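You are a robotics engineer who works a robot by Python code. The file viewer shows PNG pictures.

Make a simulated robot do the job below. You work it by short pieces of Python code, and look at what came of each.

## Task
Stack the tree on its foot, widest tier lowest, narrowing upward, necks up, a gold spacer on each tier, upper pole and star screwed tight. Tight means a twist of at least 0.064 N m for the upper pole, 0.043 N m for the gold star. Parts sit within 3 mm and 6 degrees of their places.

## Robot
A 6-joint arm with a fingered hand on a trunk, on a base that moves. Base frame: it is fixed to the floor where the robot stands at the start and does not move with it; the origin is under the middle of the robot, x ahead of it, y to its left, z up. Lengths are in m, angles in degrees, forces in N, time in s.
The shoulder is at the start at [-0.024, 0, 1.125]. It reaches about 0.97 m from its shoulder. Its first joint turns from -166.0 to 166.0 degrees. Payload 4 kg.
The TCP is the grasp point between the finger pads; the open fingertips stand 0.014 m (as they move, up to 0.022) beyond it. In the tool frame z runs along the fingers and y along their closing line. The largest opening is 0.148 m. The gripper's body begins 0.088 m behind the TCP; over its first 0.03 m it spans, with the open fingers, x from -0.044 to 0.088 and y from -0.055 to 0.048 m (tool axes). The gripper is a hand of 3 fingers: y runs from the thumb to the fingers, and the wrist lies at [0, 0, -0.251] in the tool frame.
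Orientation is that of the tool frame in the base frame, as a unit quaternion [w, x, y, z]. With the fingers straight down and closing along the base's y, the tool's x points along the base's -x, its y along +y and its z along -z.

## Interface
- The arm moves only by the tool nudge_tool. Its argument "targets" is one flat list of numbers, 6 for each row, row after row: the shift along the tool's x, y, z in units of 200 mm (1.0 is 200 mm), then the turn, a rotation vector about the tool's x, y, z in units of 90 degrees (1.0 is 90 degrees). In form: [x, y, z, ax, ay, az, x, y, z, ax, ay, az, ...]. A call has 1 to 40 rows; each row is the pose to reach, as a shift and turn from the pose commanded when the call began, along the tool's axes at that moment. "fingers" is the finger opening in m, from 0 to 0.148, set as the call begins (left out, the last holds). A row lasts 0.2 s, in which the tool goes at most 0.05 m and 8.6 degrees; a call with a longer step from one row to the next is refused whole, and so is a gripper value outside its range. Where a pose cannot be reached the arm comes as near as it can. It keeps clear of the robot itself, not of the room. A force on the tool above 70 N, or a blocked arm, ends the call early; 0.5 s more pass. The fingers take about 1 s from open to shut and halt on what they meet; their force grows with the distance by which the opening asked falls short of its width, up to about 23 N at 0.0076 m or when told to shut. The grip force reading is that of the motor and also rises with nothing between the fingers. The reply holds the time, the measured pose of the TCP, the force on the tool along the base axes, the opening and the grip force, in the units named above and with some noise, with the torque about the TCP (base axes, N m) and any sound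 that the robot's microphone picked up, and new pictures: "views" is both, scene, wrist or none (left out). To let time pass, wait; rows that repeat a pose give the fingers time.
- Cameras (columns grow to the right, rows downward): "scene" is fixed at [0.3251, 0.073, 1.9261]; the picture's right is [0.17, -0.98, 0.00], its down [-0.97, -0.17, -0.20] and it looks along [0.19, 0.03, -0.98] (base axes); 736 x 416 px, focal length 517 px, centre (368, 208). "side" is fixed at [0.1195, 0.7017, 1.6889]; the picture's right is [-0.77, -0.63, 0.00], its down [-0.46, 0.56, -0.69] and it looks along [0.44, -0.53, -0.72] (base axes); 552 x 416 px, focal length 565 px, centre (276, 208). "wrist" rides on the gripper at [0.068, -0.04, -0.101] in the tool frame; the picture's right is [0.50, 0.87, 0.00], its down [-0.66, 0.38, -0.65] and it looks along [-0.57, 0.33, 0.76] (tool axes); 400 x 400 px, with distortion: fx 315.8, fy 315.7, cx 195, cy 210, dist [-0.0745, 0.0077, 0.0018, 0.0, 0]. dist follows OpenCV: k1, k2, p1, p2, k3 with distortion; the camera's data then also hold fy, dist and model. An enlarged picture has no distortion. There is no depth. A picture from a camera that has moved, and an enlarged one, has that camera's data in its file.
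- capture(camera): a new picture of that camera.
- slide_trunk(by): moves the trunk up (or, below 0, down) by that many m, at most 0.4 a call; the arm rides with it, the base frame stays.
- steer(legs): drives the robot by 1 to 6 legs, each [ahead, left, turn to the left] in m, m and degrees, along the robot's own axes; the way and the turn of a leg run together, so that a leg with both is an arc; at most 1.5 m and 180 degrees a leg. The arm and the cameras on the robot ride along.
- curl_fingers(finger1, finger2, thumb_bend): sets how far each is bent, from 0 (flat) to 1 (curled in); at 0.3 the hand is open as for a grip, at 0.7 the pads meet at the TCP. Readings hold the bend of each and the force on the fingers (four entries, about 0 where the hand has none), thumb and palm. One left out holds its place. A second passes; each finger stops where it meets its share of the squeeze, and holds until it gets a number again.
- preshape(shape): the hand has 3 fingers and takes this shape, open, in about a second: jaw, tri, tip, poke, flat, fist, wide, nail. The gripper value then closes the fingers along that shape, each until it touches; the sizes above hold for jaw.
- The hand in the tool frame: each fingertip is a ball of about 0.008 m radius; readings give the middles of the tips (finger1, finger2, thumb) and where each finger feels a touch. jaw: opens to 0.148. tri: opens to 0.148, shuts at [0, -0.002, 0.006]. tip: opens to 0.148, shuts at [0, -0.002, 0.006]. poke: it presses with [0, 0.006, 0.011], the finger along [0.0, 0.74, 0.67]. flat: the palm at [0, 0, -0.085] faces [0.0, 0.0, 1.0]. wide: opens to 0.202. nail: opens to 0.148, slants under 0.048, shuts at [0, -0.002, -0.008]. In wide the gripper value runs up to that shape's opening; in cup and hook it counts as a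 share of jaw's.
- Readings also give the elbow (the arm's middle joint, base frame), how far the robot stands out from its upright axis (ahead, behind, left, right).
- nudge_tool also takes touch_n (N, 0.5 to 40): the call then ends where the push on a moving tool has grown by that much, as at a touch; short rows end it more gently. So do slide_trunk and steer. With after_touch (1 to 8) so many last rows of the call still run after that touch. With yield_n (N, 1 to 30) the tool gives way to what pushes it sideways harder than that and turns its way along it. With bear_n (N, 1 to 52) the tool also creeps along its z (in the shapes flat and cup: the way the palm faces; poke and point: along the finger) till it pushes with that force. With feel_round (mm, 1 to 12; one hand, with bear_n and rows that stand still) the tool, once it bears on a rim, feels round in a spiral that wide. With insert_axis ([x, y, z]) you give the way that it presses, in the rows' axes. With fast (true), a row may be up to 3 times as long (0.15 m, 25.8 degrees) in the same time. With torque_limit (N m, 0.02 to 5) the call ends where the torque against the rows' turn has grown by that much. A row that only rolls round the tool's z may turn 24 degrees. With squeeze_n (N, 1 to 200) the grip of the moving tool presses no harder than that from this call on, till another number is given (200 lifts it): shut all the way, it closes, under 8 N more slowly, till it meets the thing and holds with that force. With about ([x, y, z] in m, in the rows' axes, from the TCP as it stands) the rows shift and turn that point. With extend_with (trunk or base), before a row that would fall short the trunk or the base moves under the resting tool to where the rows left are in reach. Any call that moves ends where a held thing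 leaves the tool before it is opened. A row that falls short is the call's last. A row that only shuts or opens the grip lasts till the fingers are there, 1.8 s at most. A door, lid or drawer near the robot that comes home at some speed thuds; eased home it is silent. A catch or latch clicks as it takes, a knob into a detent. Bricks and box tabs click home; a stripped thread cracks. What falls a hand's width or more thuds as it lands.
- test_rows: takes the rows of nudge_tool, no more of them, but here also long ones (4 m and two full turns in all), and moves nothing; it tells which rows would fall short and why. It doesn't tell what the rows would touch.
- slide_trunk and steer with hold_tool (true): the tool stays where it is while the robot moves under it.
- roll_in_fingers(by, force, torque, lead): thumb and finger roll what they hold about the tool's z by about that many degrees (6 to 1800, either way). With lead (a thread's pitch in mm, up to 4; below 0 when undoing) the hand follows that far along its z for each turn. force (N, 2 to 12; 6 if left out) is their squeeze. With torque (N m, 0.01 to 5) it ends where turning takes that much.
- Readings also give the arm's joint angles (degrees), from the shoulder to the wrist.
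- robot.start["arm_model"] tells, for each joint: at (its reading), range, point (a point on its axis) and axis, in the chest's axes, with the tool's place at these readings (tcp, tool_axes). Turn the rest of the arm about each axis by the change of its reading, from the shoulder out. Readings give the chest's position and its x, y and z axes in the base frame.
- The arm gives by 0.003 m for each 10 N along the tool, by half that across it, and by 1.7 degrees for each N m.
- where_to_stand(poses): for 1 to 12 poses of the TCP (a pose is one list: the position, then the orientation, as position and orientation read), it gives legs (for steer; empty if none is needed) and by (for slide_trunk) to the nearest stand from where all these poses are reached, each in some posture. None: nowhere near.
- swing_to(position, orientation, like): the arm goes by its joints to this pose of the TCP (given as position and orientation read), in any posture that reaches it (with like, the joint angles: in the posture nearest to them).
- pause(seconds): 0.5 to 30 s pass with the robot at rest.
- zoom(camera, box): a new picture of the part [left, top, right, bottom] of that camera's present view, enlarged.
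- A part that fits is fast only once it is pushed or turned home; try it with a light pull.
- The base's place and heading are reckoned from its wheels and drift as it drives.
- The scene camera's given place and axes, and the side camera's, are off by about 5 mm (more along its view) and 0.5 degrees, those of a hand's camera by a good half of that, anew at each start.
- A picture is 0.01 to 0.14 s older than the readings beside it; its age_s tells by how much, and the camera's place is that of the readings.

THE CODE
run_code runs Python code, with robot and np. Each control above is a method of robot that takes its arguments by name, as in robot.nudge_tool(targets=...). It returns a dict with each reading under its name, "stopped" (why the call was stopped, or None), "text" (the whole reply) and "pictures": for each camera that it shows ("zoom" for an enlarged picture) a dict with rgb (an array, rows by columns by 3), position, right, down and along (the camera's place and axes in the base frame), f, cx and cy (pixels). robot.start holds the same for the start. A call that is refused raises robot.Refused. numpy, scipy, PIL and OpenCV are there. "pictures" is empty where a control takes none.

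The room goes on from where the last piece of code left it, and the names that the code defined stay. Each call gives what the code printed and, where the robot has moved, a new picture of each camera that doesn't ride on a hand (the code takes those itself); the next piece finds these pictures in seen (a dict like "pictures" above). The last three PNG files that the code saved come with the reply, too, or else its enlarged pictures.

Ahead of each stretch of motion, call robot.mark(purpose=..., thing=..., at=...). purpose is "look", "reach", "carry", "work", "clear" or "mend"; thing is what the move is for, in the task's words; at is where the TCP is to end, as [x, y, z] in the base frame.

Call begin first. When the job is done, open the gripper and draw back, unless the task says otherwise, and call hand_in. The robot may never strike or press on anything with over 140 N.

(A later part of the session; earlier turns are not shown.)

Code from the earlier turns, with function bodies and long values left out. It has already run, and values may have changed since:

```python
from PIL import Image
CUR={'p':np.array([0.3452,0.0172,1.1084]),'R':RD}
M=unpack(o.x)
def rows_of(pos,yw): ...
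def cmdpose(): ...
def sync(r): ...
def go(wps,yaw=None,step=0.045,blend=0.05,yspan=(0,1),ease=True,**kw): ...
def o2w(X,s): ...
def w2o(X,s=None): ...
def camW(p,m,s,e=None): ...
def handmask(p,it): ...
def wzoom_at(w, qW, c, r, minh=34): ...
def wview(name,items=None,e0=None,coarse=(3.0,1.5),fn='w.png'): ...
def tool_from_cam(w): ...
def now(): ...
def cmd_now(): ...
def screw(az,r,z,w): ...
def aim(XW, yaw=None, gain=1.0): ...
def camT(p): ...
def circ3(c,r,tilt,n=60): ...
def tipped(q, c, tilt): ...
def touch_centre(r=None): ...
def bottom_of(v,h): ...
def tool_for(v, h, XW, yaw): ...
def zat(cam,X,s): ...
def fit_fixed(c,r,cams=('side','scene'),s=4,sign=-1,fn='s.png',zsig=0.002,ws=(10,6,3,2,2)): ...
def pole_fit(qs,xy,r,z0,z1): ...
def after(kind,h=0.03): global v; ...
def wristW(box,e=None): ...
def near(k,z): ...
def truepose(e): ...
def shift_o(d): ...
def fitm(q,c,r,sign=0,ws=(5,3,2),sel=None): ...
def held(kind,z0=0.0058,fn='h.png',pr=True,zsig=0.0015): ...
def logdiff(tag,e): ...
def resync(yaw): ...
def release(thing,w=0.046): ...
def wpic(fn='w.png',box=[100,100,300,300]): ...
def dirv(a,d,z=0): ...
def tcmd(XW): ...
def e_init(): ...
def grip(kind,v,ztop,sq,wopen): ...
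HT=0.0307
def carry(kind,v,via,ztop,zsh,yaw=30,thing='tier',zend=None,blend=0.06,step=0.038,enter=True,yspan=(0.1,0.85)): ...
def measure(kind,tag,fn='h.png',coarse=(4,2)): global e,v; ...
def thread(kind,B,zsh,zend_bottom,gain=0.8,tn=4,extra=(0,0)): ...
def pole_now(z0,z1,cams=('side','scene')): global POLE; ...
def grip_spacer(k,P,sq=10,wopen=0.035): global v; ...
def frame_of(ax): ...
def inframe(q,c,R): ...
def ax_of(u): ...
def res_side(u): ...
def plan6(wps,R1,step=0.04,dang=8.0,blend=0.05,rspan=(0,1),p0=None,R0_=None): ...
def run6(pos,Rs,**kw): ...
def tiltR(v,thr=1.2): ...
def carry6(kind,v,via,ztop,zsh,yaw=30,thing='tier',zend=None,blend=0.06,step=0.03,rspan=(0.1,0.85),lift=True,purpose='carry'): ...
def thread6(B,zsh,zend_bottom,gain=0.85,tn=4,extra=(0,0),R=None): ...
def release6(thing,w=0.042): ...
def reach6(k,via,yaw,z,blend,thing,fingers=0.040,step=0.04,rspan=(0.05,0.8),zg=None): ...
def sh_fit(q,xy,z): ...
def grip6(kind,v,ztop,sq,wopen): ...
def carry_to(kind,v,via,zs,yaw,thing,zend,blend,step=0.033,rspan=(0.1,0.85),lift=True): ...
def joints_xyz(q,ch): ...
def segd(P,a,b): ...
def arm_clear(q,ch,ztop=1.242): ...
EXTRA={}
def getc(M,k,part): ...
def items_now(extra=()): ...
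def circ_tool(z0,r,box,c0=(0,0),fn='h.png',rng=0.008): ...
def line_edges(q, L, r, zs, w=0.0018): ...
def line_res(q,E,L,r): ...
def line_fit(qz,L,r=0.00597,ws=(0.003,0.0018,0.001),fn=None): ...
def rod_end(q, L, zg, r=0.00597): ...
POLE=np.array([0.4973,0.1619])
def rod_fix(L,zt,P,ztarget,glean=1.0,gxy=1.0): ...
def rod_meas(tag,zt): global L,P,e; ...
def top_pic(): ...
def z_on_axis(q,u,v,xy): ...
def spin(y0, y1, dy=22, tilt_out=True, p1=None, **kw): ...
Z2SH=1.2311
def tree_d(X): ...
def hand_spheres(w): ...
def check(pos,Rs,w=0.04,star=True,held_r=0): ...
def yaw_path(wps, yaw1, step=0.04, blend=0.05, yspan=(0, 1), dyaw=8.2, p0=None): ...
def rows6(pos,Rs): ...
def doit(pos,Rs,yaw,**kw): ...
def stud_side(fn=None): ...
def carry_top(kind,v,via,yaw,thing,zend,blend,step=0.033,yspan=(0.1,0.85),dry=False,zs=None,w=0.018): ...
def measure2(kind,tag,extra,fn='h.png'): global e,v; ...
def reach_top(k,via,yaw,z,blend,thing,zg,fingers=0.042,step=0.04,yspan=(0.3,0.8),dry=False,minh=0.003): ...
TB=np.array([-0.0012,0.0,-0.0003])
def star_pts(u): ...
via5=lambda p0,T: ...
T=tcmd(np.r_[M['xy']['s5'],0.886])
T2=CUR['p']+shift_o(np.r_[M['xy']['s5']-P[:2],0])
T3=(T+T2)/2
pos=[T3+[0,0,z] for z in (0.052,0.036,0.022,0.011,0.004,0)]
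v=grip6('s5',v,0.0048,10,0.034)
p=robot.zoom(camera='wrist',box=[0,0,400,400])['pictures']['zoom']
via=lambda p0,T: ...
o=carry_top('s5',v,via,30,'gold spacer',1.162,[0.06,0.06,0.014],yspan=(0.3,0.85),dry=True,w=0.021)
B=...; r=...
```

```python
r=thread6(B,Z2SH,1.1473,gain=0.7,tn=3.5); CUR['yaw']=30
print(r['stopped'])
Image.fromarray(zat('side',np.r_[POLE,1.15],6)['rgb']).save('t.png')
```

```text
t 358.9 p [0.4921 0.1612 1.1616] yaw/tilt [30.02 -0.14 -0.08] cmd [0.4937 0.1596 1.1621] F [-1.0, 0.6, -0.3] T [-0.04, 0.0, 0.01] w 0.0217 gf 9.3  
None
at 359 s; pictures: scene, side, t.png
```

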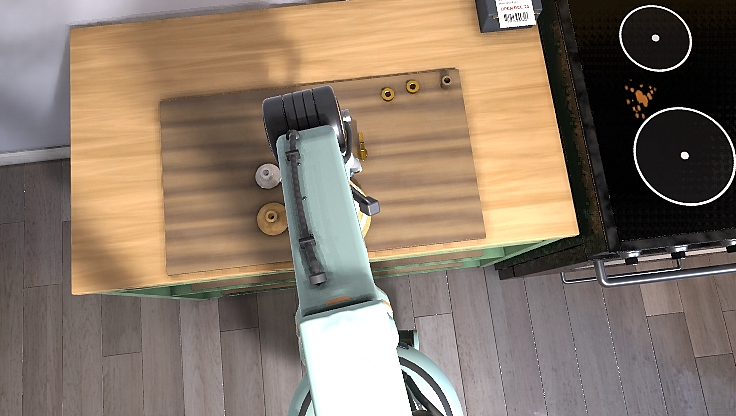

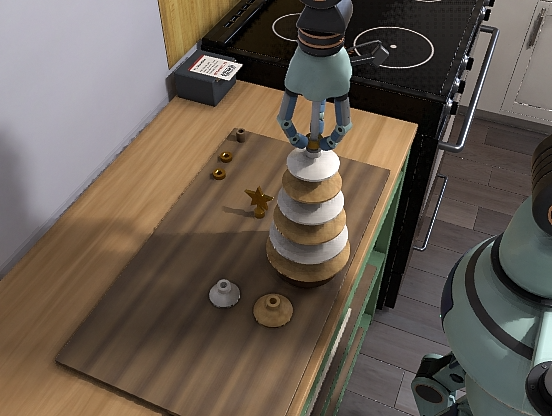

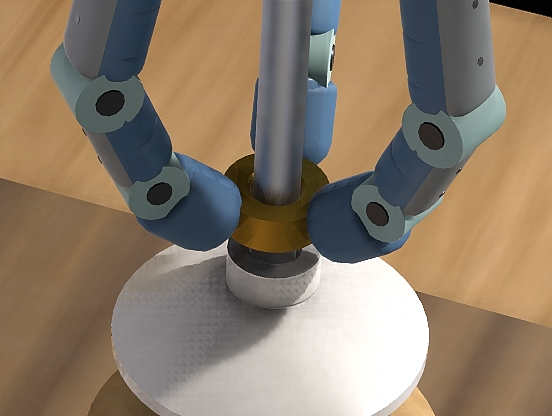

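```python
r=release6('gold spacer',0.046)
Image.fromarray(zat('side',np.r_[POLE,1.15],6)['rgb']).save('t.png')
Gxy=M['xy']['G']
def viaG(p0,T): return [p0+[0,0,0.026], p0+[0,0,0.026]+dirv(62,0.125), np.r_[T[:2]+dirv(100,0.03)[:2],1.06], T+[0,0,0.04]]
for yw,ys in((-50,(0.28,0.75)),(-30,(0.28,0.75)),(0,(0.28,0.75)),(30,(0.28,0.75))):
    print(yw); o=reach_top('G',viaG,yw,0.906,[0.015,0.04,0.05,0.03],'tier 7',0.896,fingers=0.046,yspan=ys,dry=True)
```

```text
t 359.9 p [0.4921 0.1612 1.1618] yaw/tilt [30.02 -0.14 -0.08] cmd [0.4937 0.1596 1.1621] F [0.3, 0.3, -0.2] T [-0.02, 0.0, -0.01] w 0.0462 gf 0.1  
['stops so far: 1']
-50
arm [129 139 146 147 149 153 158 164 169 165 156 145 136 129 123 117 108  99  89  80  71  65  60  57  55  54  53] 
hand [ 8 14 11 10 14 24 36 34 33 33 39 47 38 38 40 45 54 58 53 49 39 33 30 23 21 21 20] 
star 157.0 q7 [-97.   4.]
rows 27
-30
arm [132 145 147 151 156 165 168 158 144 132 124 115 103  90  77  67  60  56  54  53] 
hand [ 9 12 10 16 32 34 32 33 45 38 37 38 44 44 34 26 18 14 11  8] 
star 172.0 q7 [-97. -16.]
rows 20
0
arm [137 147 151 159 169 158 140 127 115  99  81  67  59  55  53] 
hand [ 12  10  15  34  33  29  37  39  36  31  20  10  -2  -4 -11] 
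star 165.0 q7 [-97. -46.]
rows 15
30
arm [137 147 151 159 169 158 140 127 115  99  81  67  59  55  53] 
hand [12 10 15 34 33 26 26 39 44 36 24 14  2 -1 -7] 
star 149.0 q7 [-97. -76.]
rows 15
at 360 s; pictures: scene, side, t.png
```

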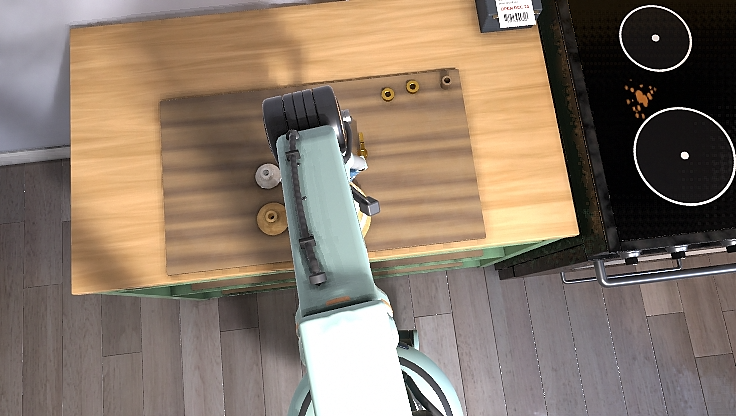

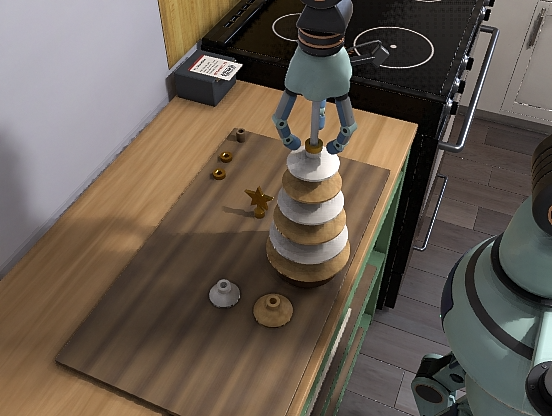

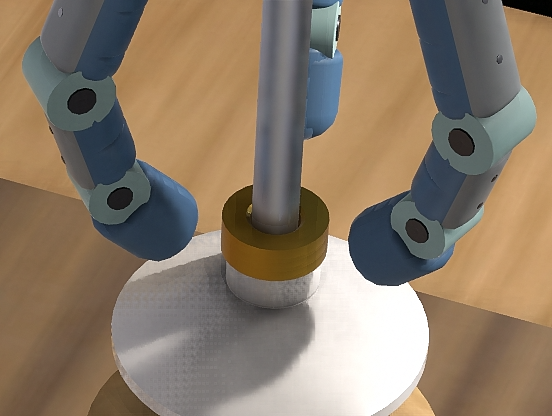

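```python
r=reach_top('G',viaG,-48,0.906,[0.015,0.04,0.05,0.03],'seventh tier',0.896,fingers=0.046,yspan=(0.25,0.85))
v=held('G',z0=0.0139,zsig=0.003)
```

```text
arm [131 144 147 150 155 162 169 163 149 137 128 121 111  99  86  75  66  59  56  54  53] 
hand [ 9 12 10 14 28 35 33 34 44 40 37 38 44 48 47 43 34 29 22 21 20] 
star 158.0 q7 [-97.   2.]
rows 21
t 364.5 p [0.471  0.2857 0.9048] yaw/tilt [-47.9    0.03  -0.36] cmd [0.4706 0.2858 0.9065] F [-0.4, 0.3, -0.6] T [-0.01, 0.01, 0.0] w 0.0468 gf 0.1  
held G top mm [ 0.1896 -0.0187 13.0428] tilt [-0.0597  0.7067] inl 0.83 [60, 76, 36]
at 364 s; pictures: scene, side, h.png
```

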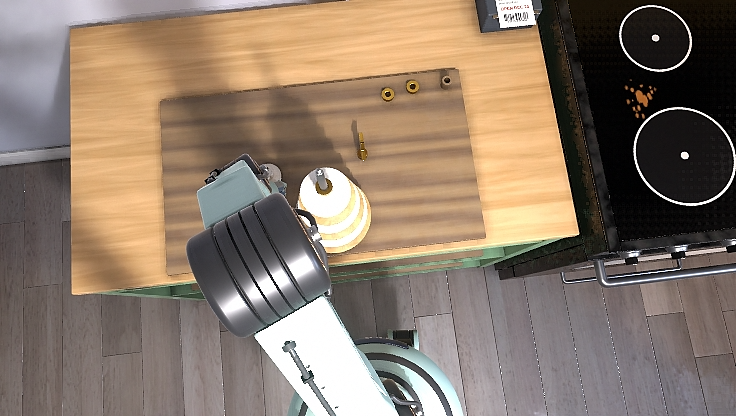

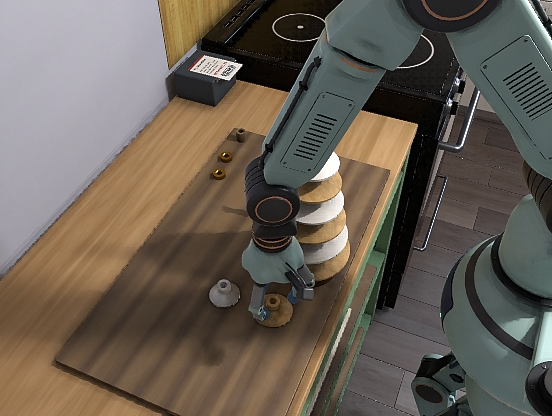

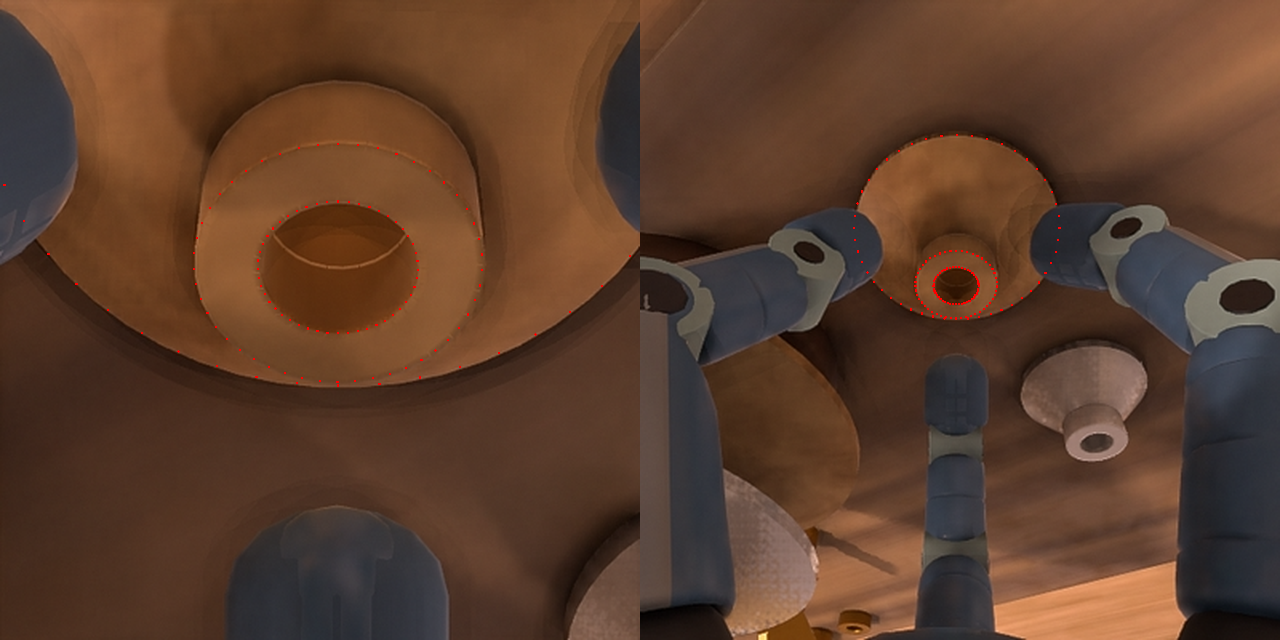

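```python
v=grip6('G',v,0.0038,12,0.034)
via=lambda p0,T:[p0+[0,0,0.14]+dirv(100,0.012), np.r_[T[:2]+dirv(100,0.11)[:2],T[2]+0.008], T+[0,0,0.014]]
o=carry_top('G',v,via,30,'seventh tier',1.182,[0.06,0.06,0.014],yspan=(0.3,0.95),dry=True,w=0.02); print(o[:,1].min())
```

```text
t 365.3 p [0.4708 0.2844 0.8969] yaw/tilt [-47.9   -0.01  -0.26] cmd [0.4705 0.2859 0.8978] F [-0.5, 0.3, 0.2] T [-0.01, 0.03, 0.03] w 0.0349 gf 0.1  
held G top mm [-0.1472  0.4546  4.8931] tilt [0.3166 1.2968] inl 0.82 [41, 79, 37]
t 366.4 p [0.4708 0.2844 0.8963] yaw/tilt [-47.9   -0.01  -0.26] cmd [0.4708 0.2861 0.8967] F [1.0, 0.2, 0.1] T [-0.01, -0.02, 0.01] w 0.0198 gf 11.7  
{'finger forces': [10.5, 9.8, 0.0, 0.0, 11.0, 0.0], 'fingertips': [[0.0136, 0.0078, 0.0044], [-0.0138, 0.009, 0.0048], [0.0002, -0.0173, 0.005]], 'touch': [[0.0104, 0.0052, 0.0065], [-0.0111, 0.0049, 0.0046], [-0.0002, -0.0119, 0.0053]], 'mean force': [-0.12, 0.07, 0.21]}
held G top mm [-0.842  -0.8233  3.1611] tilt [0.4426 1.3132] inl 0.86 [23, 82, 40]
arm [ 53  54  56  59  64  71  80  92 107 124 144 168 193 220 244 260 265 263 262 260 248] 
hand [17 20 22 19 23 30 36 40 46 49 50 52 59 59 64 57 39 24 23 24 20] 
star 163.0 q7 [  2. -96.]
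rows 26
0.01686000348705987
at 366 s; pictures: scene, side, h.png
```

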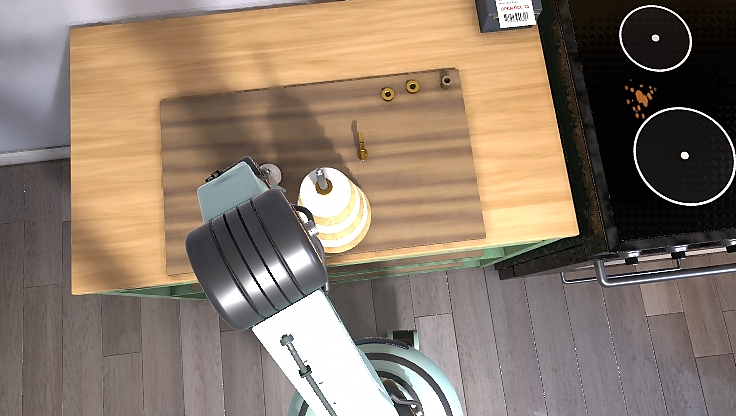

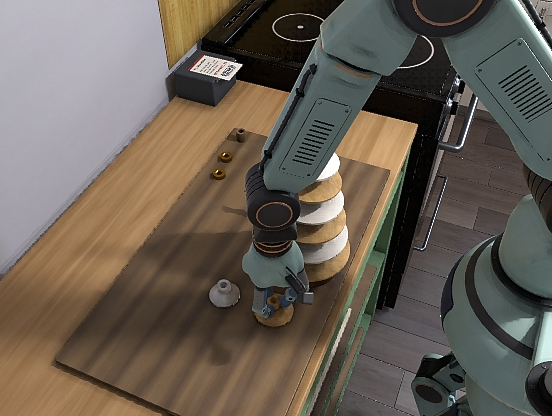

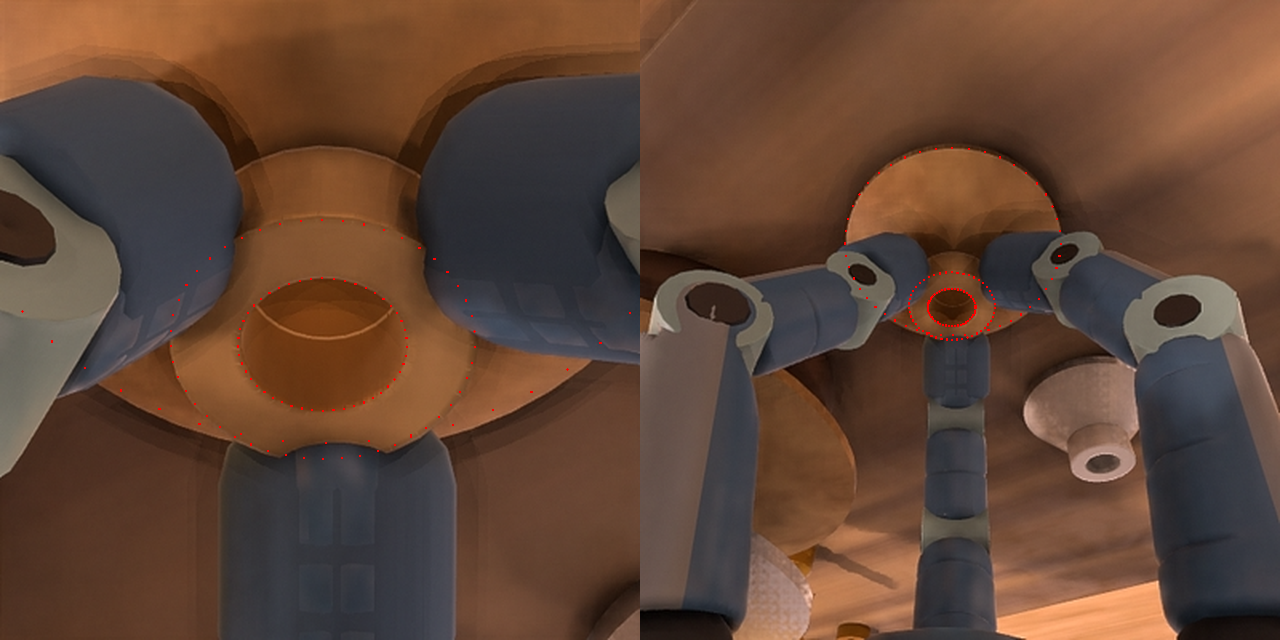

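```python
r=carry_top('G',v,via,30,'seventh tier',1.182,[0.06,0.06,0.014],yspan=(0.3,0.95),w=0.02)
B=measure2('G','Gt',['rimF'])
Image.fromarray(top_pic()['rgb']).save('t.png')
```

```text
arm [ 53  54  56  59  64  71  80  92 107 124 144 168 193 220 244 260 265 263 262 260 248] 
hand [17 20 22 19 23 30 36 40 46 49 50 52 59 59 64 57 39 24 23 24 20] 
star 163.0 q7 [  2. -96.]
rows 26
t 372.0 p [0.4927 0.1627 1.268 ] yaw/tilt [29.66 -0.03 -0.11] cmd [0.4935 0.1625 1.2683] F [-0.2, 0.1, 0.1] T [0.03, 0.02, -0.02] w 0.0202 gf 12.4  
held G top mm [-0.9722 -1.6379  3.3314] tilt [-0.9196  1.0918] inl 0.89 [25, 90, 29]
Gt e mm [-1.525   4.7938 -0.1572] deg [-0.7815  0.1146  0.5483] ['s7t48', 'rimFx28']
Gt true-cmd mm [-1.18  2.66 -1.07] now-cmd [ 1.18 -1.12  0.06] read-cmd [-0.8   0.21 -0.25] chest [0.1253, 0.0132, 1.1681]
bottom [0.4975 0.1641 1.2332] err mm [0.24 2.19]
by command [0.4976 0.162  1.2339] [0.26 0.06]
at 372 s; pictures: scene, side, h.png, t.png
```

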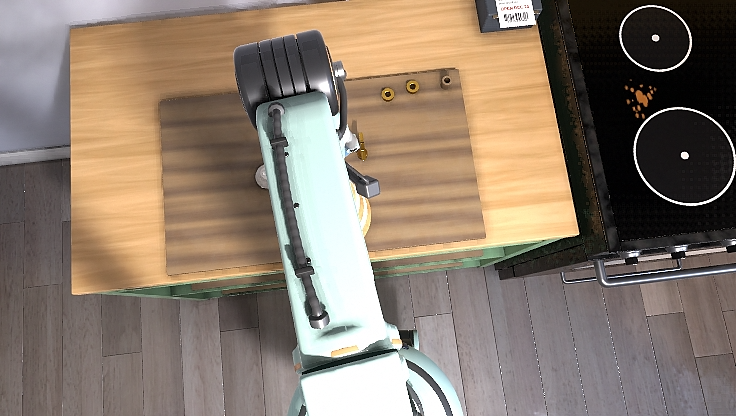

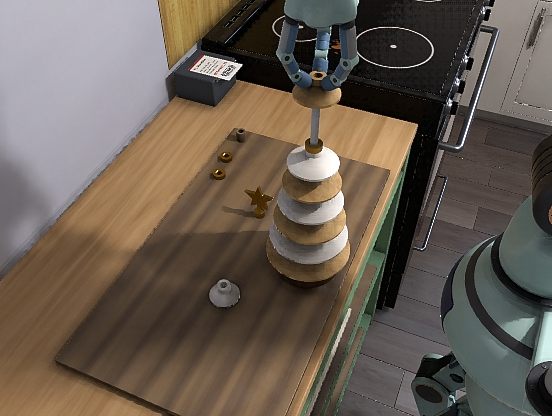

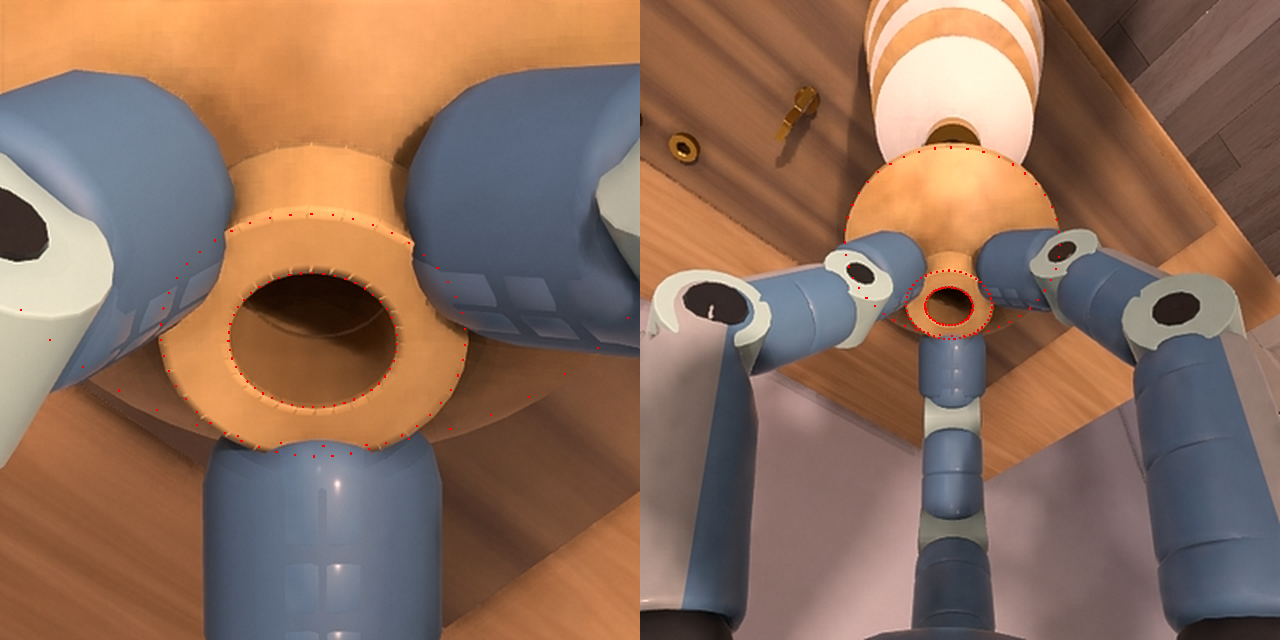

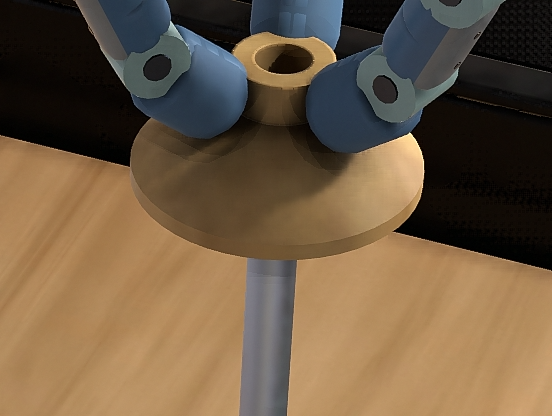

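```python
print(EXTRA, M['zr'], M['zt'], HT)
pn,_=now(); e0=np.r_[CUR['p']+TB-pn,np.radians([-0.04,0.05,0.08])]
for cs in((2,1),(1.5,),(3,1.5)):
    e=wview('Gt',items=items_now(['rimF']),e0=e0,coarse=cs); P,Rw=logdiff('Gt',e); Bx=P+Rw.apply(bottom_of(v,HT)); print(Bx, (Bx[:2]-POLE)*1000)
```

```text
{'top4': (array([0.4977, 0.1617, 1.0653]), 0.01345), 'top4i': (array([0.4977, 0.1617, 1.0653]), 0.00748), 'rimD': (array([0.497 , 0.1618, 1.0283]), 0.055), 'rimE': (array([0.4973, 0.1615, 1.0693]), 0.048), 'rimF': (array([0.497 , 0.162 , 1.1103]), 0.041)} 0.8653666667585149 0.8920701659593042 0.0307
Gt e mm [-2.9012  1.8958 -1.0877] deg [-0.0449 -0.0458 -0.0589] ['s7t48', 'rimFx28']
Gt true-cmd mm [-1.58  0.65 -1.05] now-cmd [ 1.18 -1.12  0.06] read-cmd [-0.8   0.21 -0.25] chest [0.1253, 0.0132, 1.1681]
[0.4972 0.1625 1.2332] [-0.0764  0.6086]
Gt e mm [-2.8848  1.9283 -1.1134] deg [-0.0517 -0.0454 -0.0527] ['s7t48', 'rimFx28']
Gt true-cmd mm [-1.57  0.67 -1.08] now-cmd [ 1.18 -1.12  0.06] read-cmd [-0.8   0.21 -0.25] chest [0.1253, 0.0132, 1.1681]
[0.4972 0.1625 1.2332] [-0.068   0.6294]
Gt e mm [-2.9094  1.8815 -1.043 ] deg [-0.0427 -0.0442 -0.0594] ['s7t48', 'rimFx29']
Gt true-cmd mm [-1.59  0.64 -1.  ] now-cmd [ 1.18 -1.12  0.06] read-cmd [-0.8   0.21 -0.25] chest [0.1253, 0.0132, 1.1681]
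[0.4972 0.1625 1.2332] [-0.088   0.5991]
at 372 s; pictures: w.png
```

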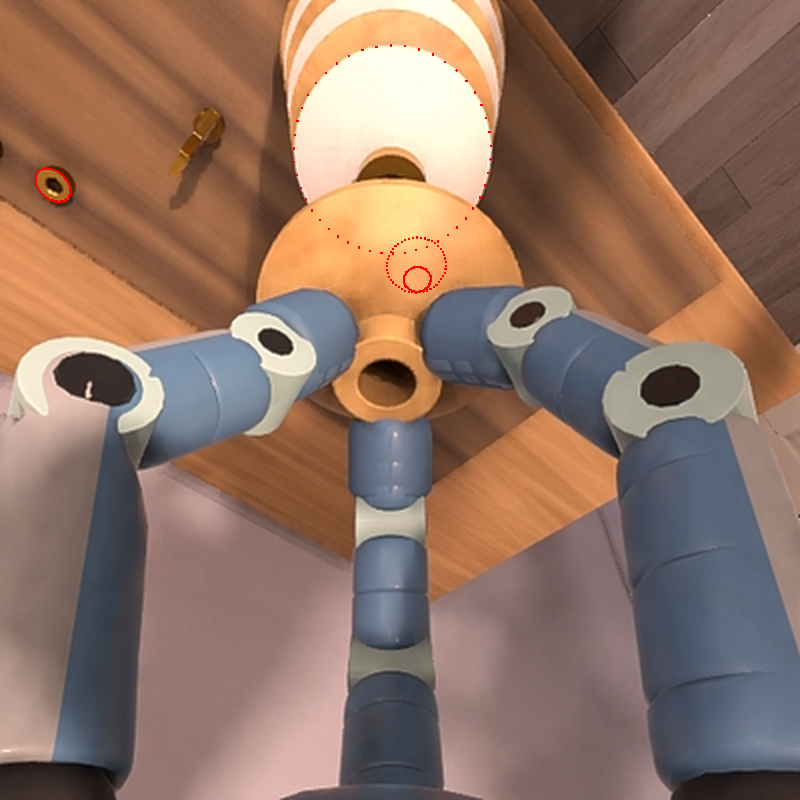

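```python
r=thread6(Bx,Z2SH,1.1473,gain=0.7,tn=3.5); CUR['yaw']=30
print(r['stopped'])
Image.fromarray(zat('side',np.r_[POLE,1.17],6)['rgb']).save('t.png')
v=held('G',z0=v[2],fn=None)
```

```text
t 376.6 p [0.4935 0.1614 1.1818] yaw/tilt [29.66 -0.03 -0.11] cmd [0.4936 0.1621 1.1823] F [0.1, 0.7, -0.2] T [-0.01, -0.02, 0.01] w 0.0199 gf 11.8  
None
held G top mm [-0.2976 -1.635   2.4548] tilt [-0.0172 -1.7981] inl 0.89 [31, 56, 30]
at 377 s; pictures: scene, side, t.png
```

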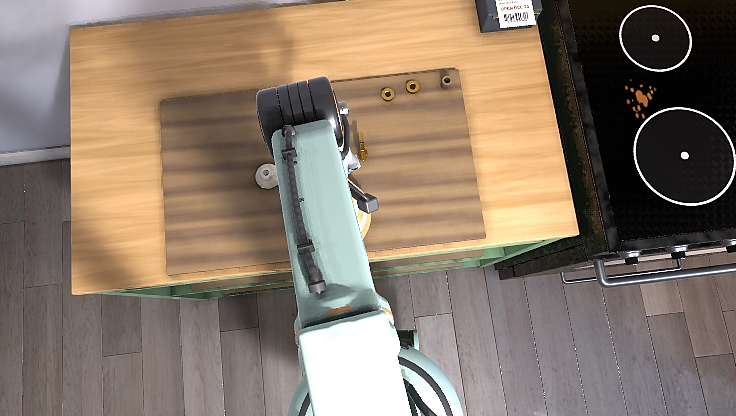

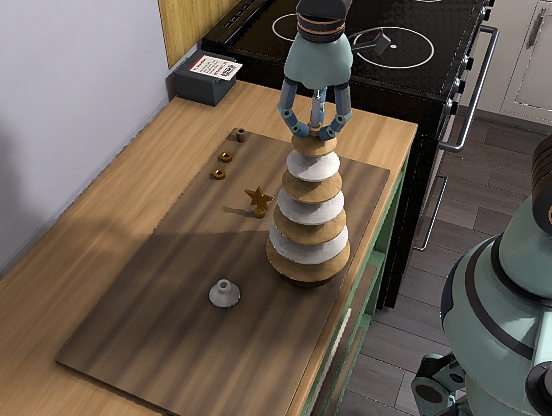

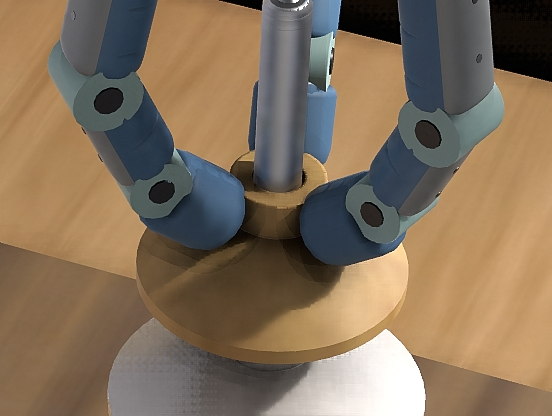

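```python
r=release6('seventh tier',0.046); NT=7
Image.fromarray(zat('side',np.r_[POLE,1.17],6)['rgb']).save('t.png')
c=fit_fixed(np.r_[POLE,1.1513],M['r']['G'],cams=('side',),s=6,sign=0,zsig=1e-5,ws=(6,3,2,2))
def viaS(p0,T): return [p0+[0,0,0.026], p0+[0,0,0.026]+dirv(-58,0.12), np.r_[T[:2]+dirv(190,0.015)[:2],1.0], T+[0,0,0.04]]
o=reach_top('s7',viaS,-5,0.886,[0.015,0.05,0.05,0.03],'gold spacer',0.876,fingers=0.046,yspan=(0.3,0.85),dry=True)
```

```text
t 377.8 p [0.4936 0.1613 1.182 ] yaw/tilt [29.66 -0.17 -0.19] cmd [0.4936 0.1621 1.1823] F [0.2, -0.3, 0.1] T [0.03, -0.03, -0.01] w 0.0466 gf 0.0  
['stops so far: 1']
fixed fit [0.4976 0.1618 1.1513] [74]
arm [157 167 170 177 184 182 171 161 153 146 139 131 108  83  66  53  45  39] 
hand [  8   7  11  27  51  65  68  70  76  90 108 126 144 156 156 155 152 150] 
star 55.0 q7 [-97. -78.]
rows 18
at 378 s; pictures: scene, side, t.png, s.png
```

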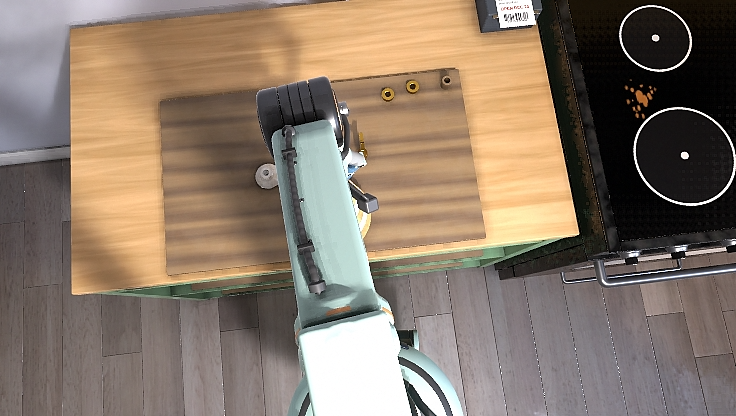

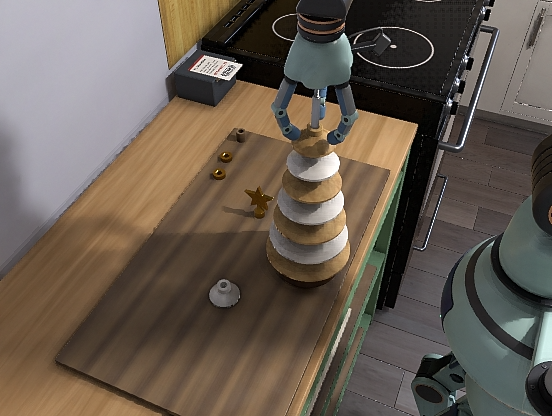

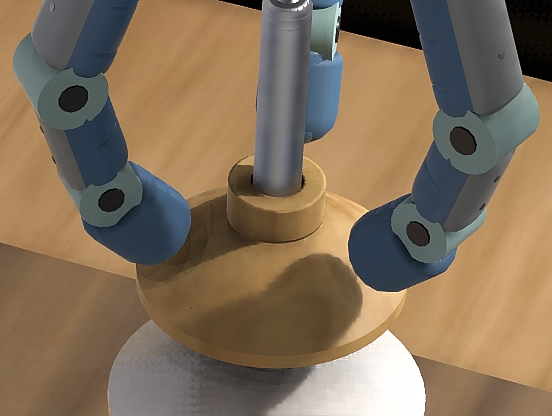

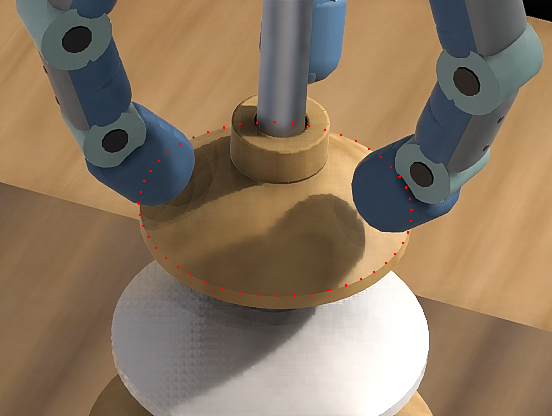

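```python
EXTRA['rimG']=(np.array([0.4976,0.1618,1.1513]),M['r']['G'])
r=reach_top('s7',viaS,-5,0.886,[0.015,0.05,0.05,0.03],'gold spacer',0.876,fingers=0.046,yspan=(0.3,0.85))
v=held('s7',z0=0.0145,zsig=0.003)
```

```text
arm [157 167 170 177 184 182 171 161 153 146 139 131 108  83  66  53  45  39] 
hand [  8   7  11  27  51  65  68  70  76  90 108 126 144 156 156 155 152 150] 
star 55.0 q7 [-97. -78.]
rows 18
t 381.8 p [0.7825 0.098  0.8863] yaw/tilt [-4.93 -0.1  -0.23] cmd [0.7831 0.0982 0.8865] F [-0.6, -0.2, -0.3] T [-0.01, 0.05, -0.03] w 0.0466 gf 0.2  
held s7 top mm [-0.0056 -0.3405 14.9848] tilt [-0.1525  0.1269] inl 1.0 [90, 85, 20]
at 382 s; pictures: scene, side, h.png
```

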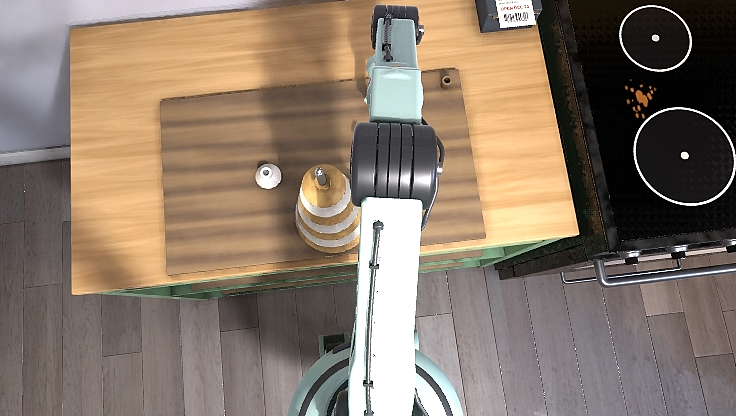

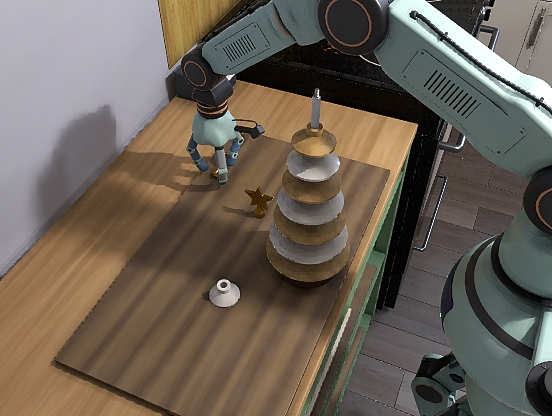

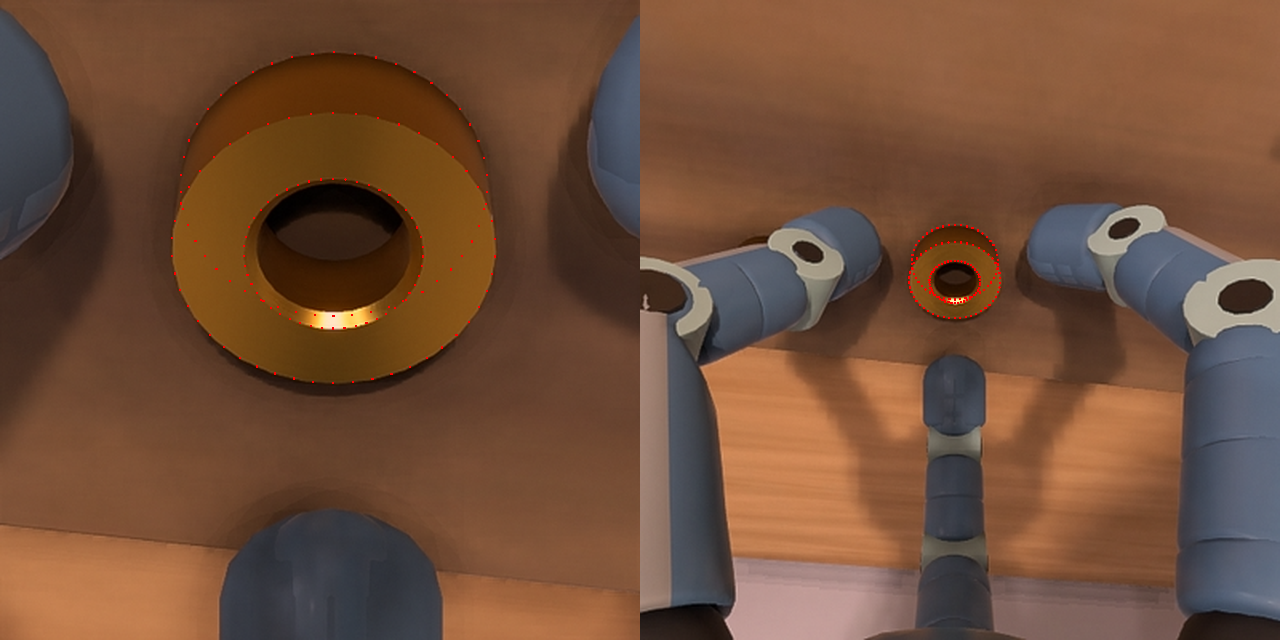

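```python
v=grip6('s7',v,0.0048,10,0.035)
via=lambda p0,T:[p0+[-0.01,0,0.10], np.r_[T[:2]+dirv(-15,0.09)[:2],T[2]+0.012], T+[0,0,0.015]]
o=carry_top('s7',v,via,30,'gold spacer',1.193,[0.06,0.06,0.014],yspan=(0.15,0.85),dry=True,w=0.021); print(o[:,1].min())
if v[2]<0.0056 and o[:,1].min()>0.002:
    r=carry_top('s7',v,via,30,'gold spacer',1.193,[0.06,0.06,0.014],yspan=(0.15,0.85),w=0.021)
    B=measure2('s7','s7t',['rimG'])
    Image.fromarray(top_pic()['rgb']).save('t.png')
```

```text
t 382.7 p [0.7833 0.0966 0.8765] yaw/tilt [-4.93 -0.1  -0.23] cmd [0.7831 0.0978 0.8768] F [-0.7, -0.6, 0.7] T [0.02, -0.03, -0.01] w 0.0334 gf 0.1  
held s7 top mm [0.1396 0.0018 5.1618] tilt [-0.2514  0.1677] inl 0.99 [69, 76, 20]
t 384.2 p [0.7833 0.0966 0.8766] yaw/tilt [-4.93 -0.1  -0.23] cmd [0.783  0.0978 0.8765] F [-0.6, 0.4, -0.4] T [-0.02, 0.0, -0.02] w 0.0216 gf 10.1  
{'finger forces': [9.3, 8.9, 0.0, 0.0, 8.8, 0.0], 'fingertips': [[0.0163, 0.0093, 0.0058], [-0.0158, 0.0083, 0.0066], [0.0001, -0.0183, 0.0067]], 'touch': [[0.0114, 0.0074, 0.0057], [-0.0113, 0.0072, 0.006], [-0.0001, -0.0131, 0.0066]], 'mean force': [-0.02, -0.19, 0.14]}
held s7 top mm [0.2142 0.0517 4.8775] tilt [0.0388 0.3569] inl 0.99 [48, 75, 19]
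arm [ 37  40  45  53  63  77  95 116 128 135 144 154 165 179 194 210 226 239 245 245 244 241 229] 
hand [148 150 150 151 152 151 148 145 138 127 113 101  89  85  76  66  61  52  44  27   9   4   2] 
star 60.0 q7 [-78. -97.]
rows 28
0.0022942552535416597
arm [ 37  40  45  53  63  77  95 116 128 135 144 154 165 179 194 210 226 239 245 245 244 241 229] 
hand [148 150 150 151 152 151 148 145 138 127 113 101  89  85  76  66  61  52  44  27   9   4   2] 
star 60.0 q7 [-78. -97.]
rows 28
t 390.3 p [0.4945 0.1616 1.2486] yaw/tilt [29.8   0.11 -0.03] cmd [0.4944 0.1617 1.2493] F [-0.1, 0.0, -0.3] T [0.0, 0.02, -0.01] w 0.0213 gf 10.4  
held s7 top mm [-0.0482  0.4187  5.0211] tilt [-0.0836  0.0522] inl 1.0 [45, 75, 19]
s7t e mm [-0.81    0.9286 -0.9741] deg [-0.0148  0.1935  0.1364] ['rimGx37']
s7t true-cmd mm [-0.89  0.95 -0.74] now-cmd [ 0.42 -0.05  0.38] read-cmd [ 0.09 -0.14 -0.68] chest [0.1253, 0.0132, 1.1681]
bottom [0.4976 0.1634 1.2335] err mm [0.33 1.46]
by command [0.4974 0.1624 1.234 ] [0.08 0.49]
at 390 s; pictures: scene, side, h.png, t.png
```

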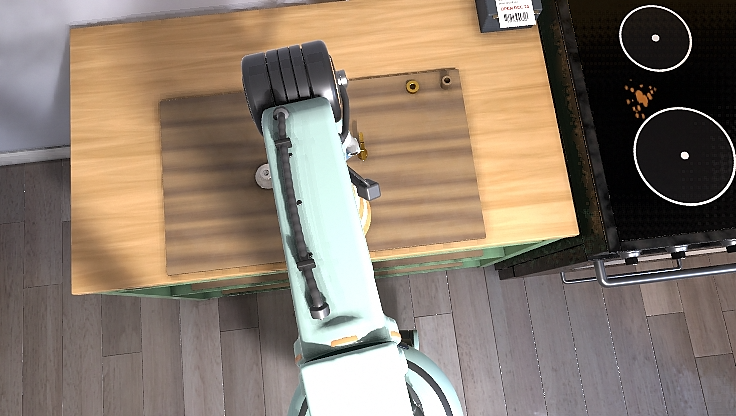

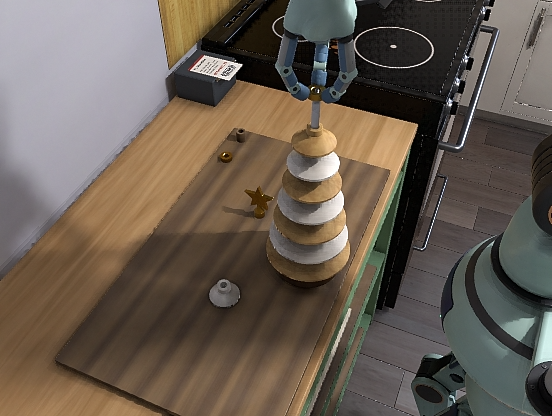

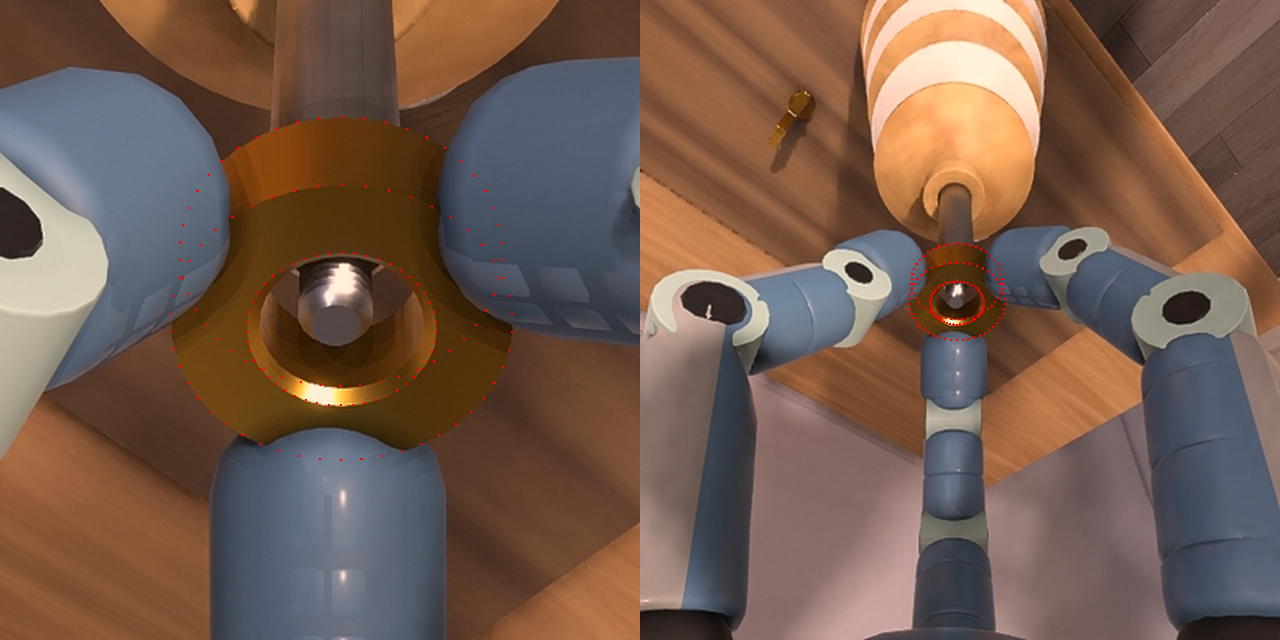

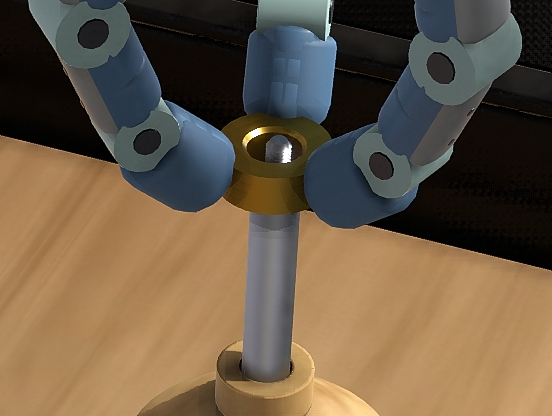

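```python
r=thread6(B,Z2SH,1.1785,gain=0.7,tn=3.5); CUR['yaw']=30
print(r['stopped'])
Image.fromarray(zat('side',np.r_[POLE,1.19],6)['rgb']).save('t0.png')
if not r['stopped'] or CUR['p'][2]<1.197:
    r=release6('gold spacer',0.046)
    Image.fromarray(zat('side',np.r_[POLE,1.19],6)['rgb']).save('t.png')
def viaH(p0,T): return [p0+[0,0,0.026], p0+[0,0,0.026]+dirv(61,0.125), np.r_[T[:2]+dirv(66,0.012)[:2],1.06], T+[0,0,0.04]]
for yw in (30,10,0,-20,-40):
    print(yw); o=reach_top('H',viaH,yw,0.906,[0.015,0.04,0.05,0.03],'tier 8',0.896,fingers=0.046,yspan=(0.28,0.85),dry=True)
```

```text
t 393.6 p [0.4949 0.1622 1.1943] yaw/tilt [29.8   0.11 -0.03] cmd [0.4942 0.1607 1.1943] F [-1.0, -0.5, -0.5] T [-0.03, -0.01, -0.03] w 0.0212 gf 9.7  
None
t 394.7 p [0.4949 0.1623 1.1945] yaw/tilt [29.8   0.03  0.11] cmd [0.4942 0.1607 1.1943] F [-0.9, 0.0, -0.2] T [0.03, 0.02, 0.01] w 0.0463 gf 0.1  
['stops so far: 1']
30
arm [169 179 183 191 196 182 160 141 124 108  91  77  66  60  56] 
hand [ 9 10 16 38 63 49 39 41 41 33 25 18 13  5  4] 
star 132.0 q7 [-97. -81.]
rows 15
10
arm [169 179 183 191 196 182 160 141 124 108  91  77  66  60  56] 
hand [ 9 10 16 38 63 50 42 45 48 43 38 33 29 21 21] 
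star 133.0 q7 [-97. -61.]
rows 15
0
arm [169 179 183 191 196 182 160 141 124 108  91  77  66  60  56] 
hand [ 9 10 16 38 63 50 44 48 53 50 49 45 42 34 34] 
star 136.0 q7 [-97. -51.]
rows 15
-20
arm [169 179 183 191 196 182 160 141 124 108  91  77  66  60  56] 
hand [ 9 10 16 38 63 52 47 55 66 62 53 45 37 33 29] 
star 146.0 q7 [-97. -31.]
rows 15
-40
arm [165 177 180 183 188 196 195 182 165 150 137 124 112  99  87  77  68  63  58  56] 
hand [ 8 11 10 18 35 55 61 53 51 58 63 63 61 58 51 48 41 40 34 33] 
star 163.0 q7 [-97. -11.]
rows 20
at 395 s; pictures: scene, side, t0.png, t.png
```

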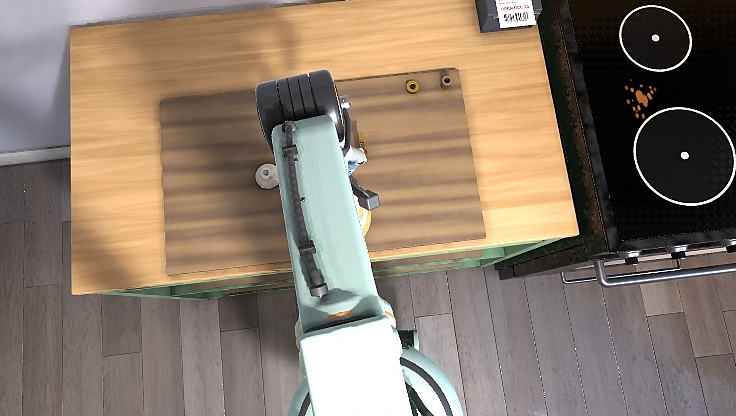

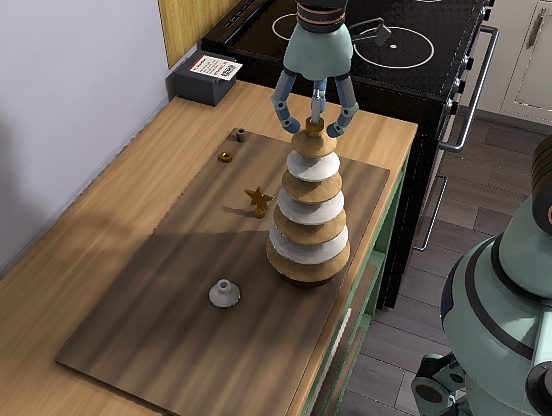

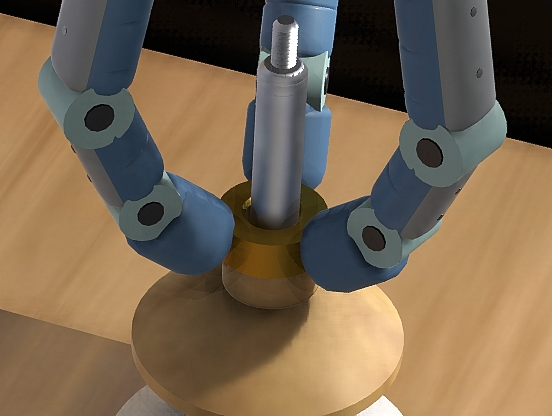

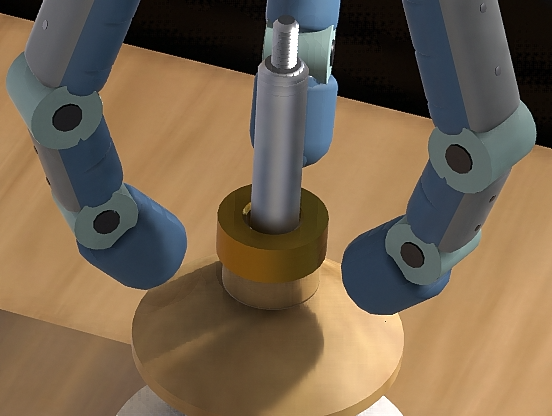

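```python
r=reach_top('H',viaH,0,0.906,[0.015,0.04,0.05,0.03],'smallest tier',0.896,fingers=0.046,yspan=(0.28,0.85),step=0.036)
v=held('H',z0=0.0139,zsig=0.003)
```

```text
arm [167 179 181 186 195 194 178 159 142 127 112  98  84  72  64  59  56] 
hand [ 8 10 12 28 50 61 48 44 48 54 51 51 49 43 39 34 34] 
star 136.0 q7 [-97. -51.]
rows 17
t 398.5 p [0.5585 0.3153 0.9061] yaw/tilt [-0.23  0.11  0.  ] cmd [0.5582 0.3159 0.9065] F [0.0, 0.0, 0.3] T [-0.01, 0.0, 0.0] w 0.0463 gf 0.0  
held H top mm [-0.0532 -0.8623 12.8686] tilt [-0.0918 -0.1379] inl 0.86 [84, 73, 40]
at 399 s; pictures: scene, side, h.png
```

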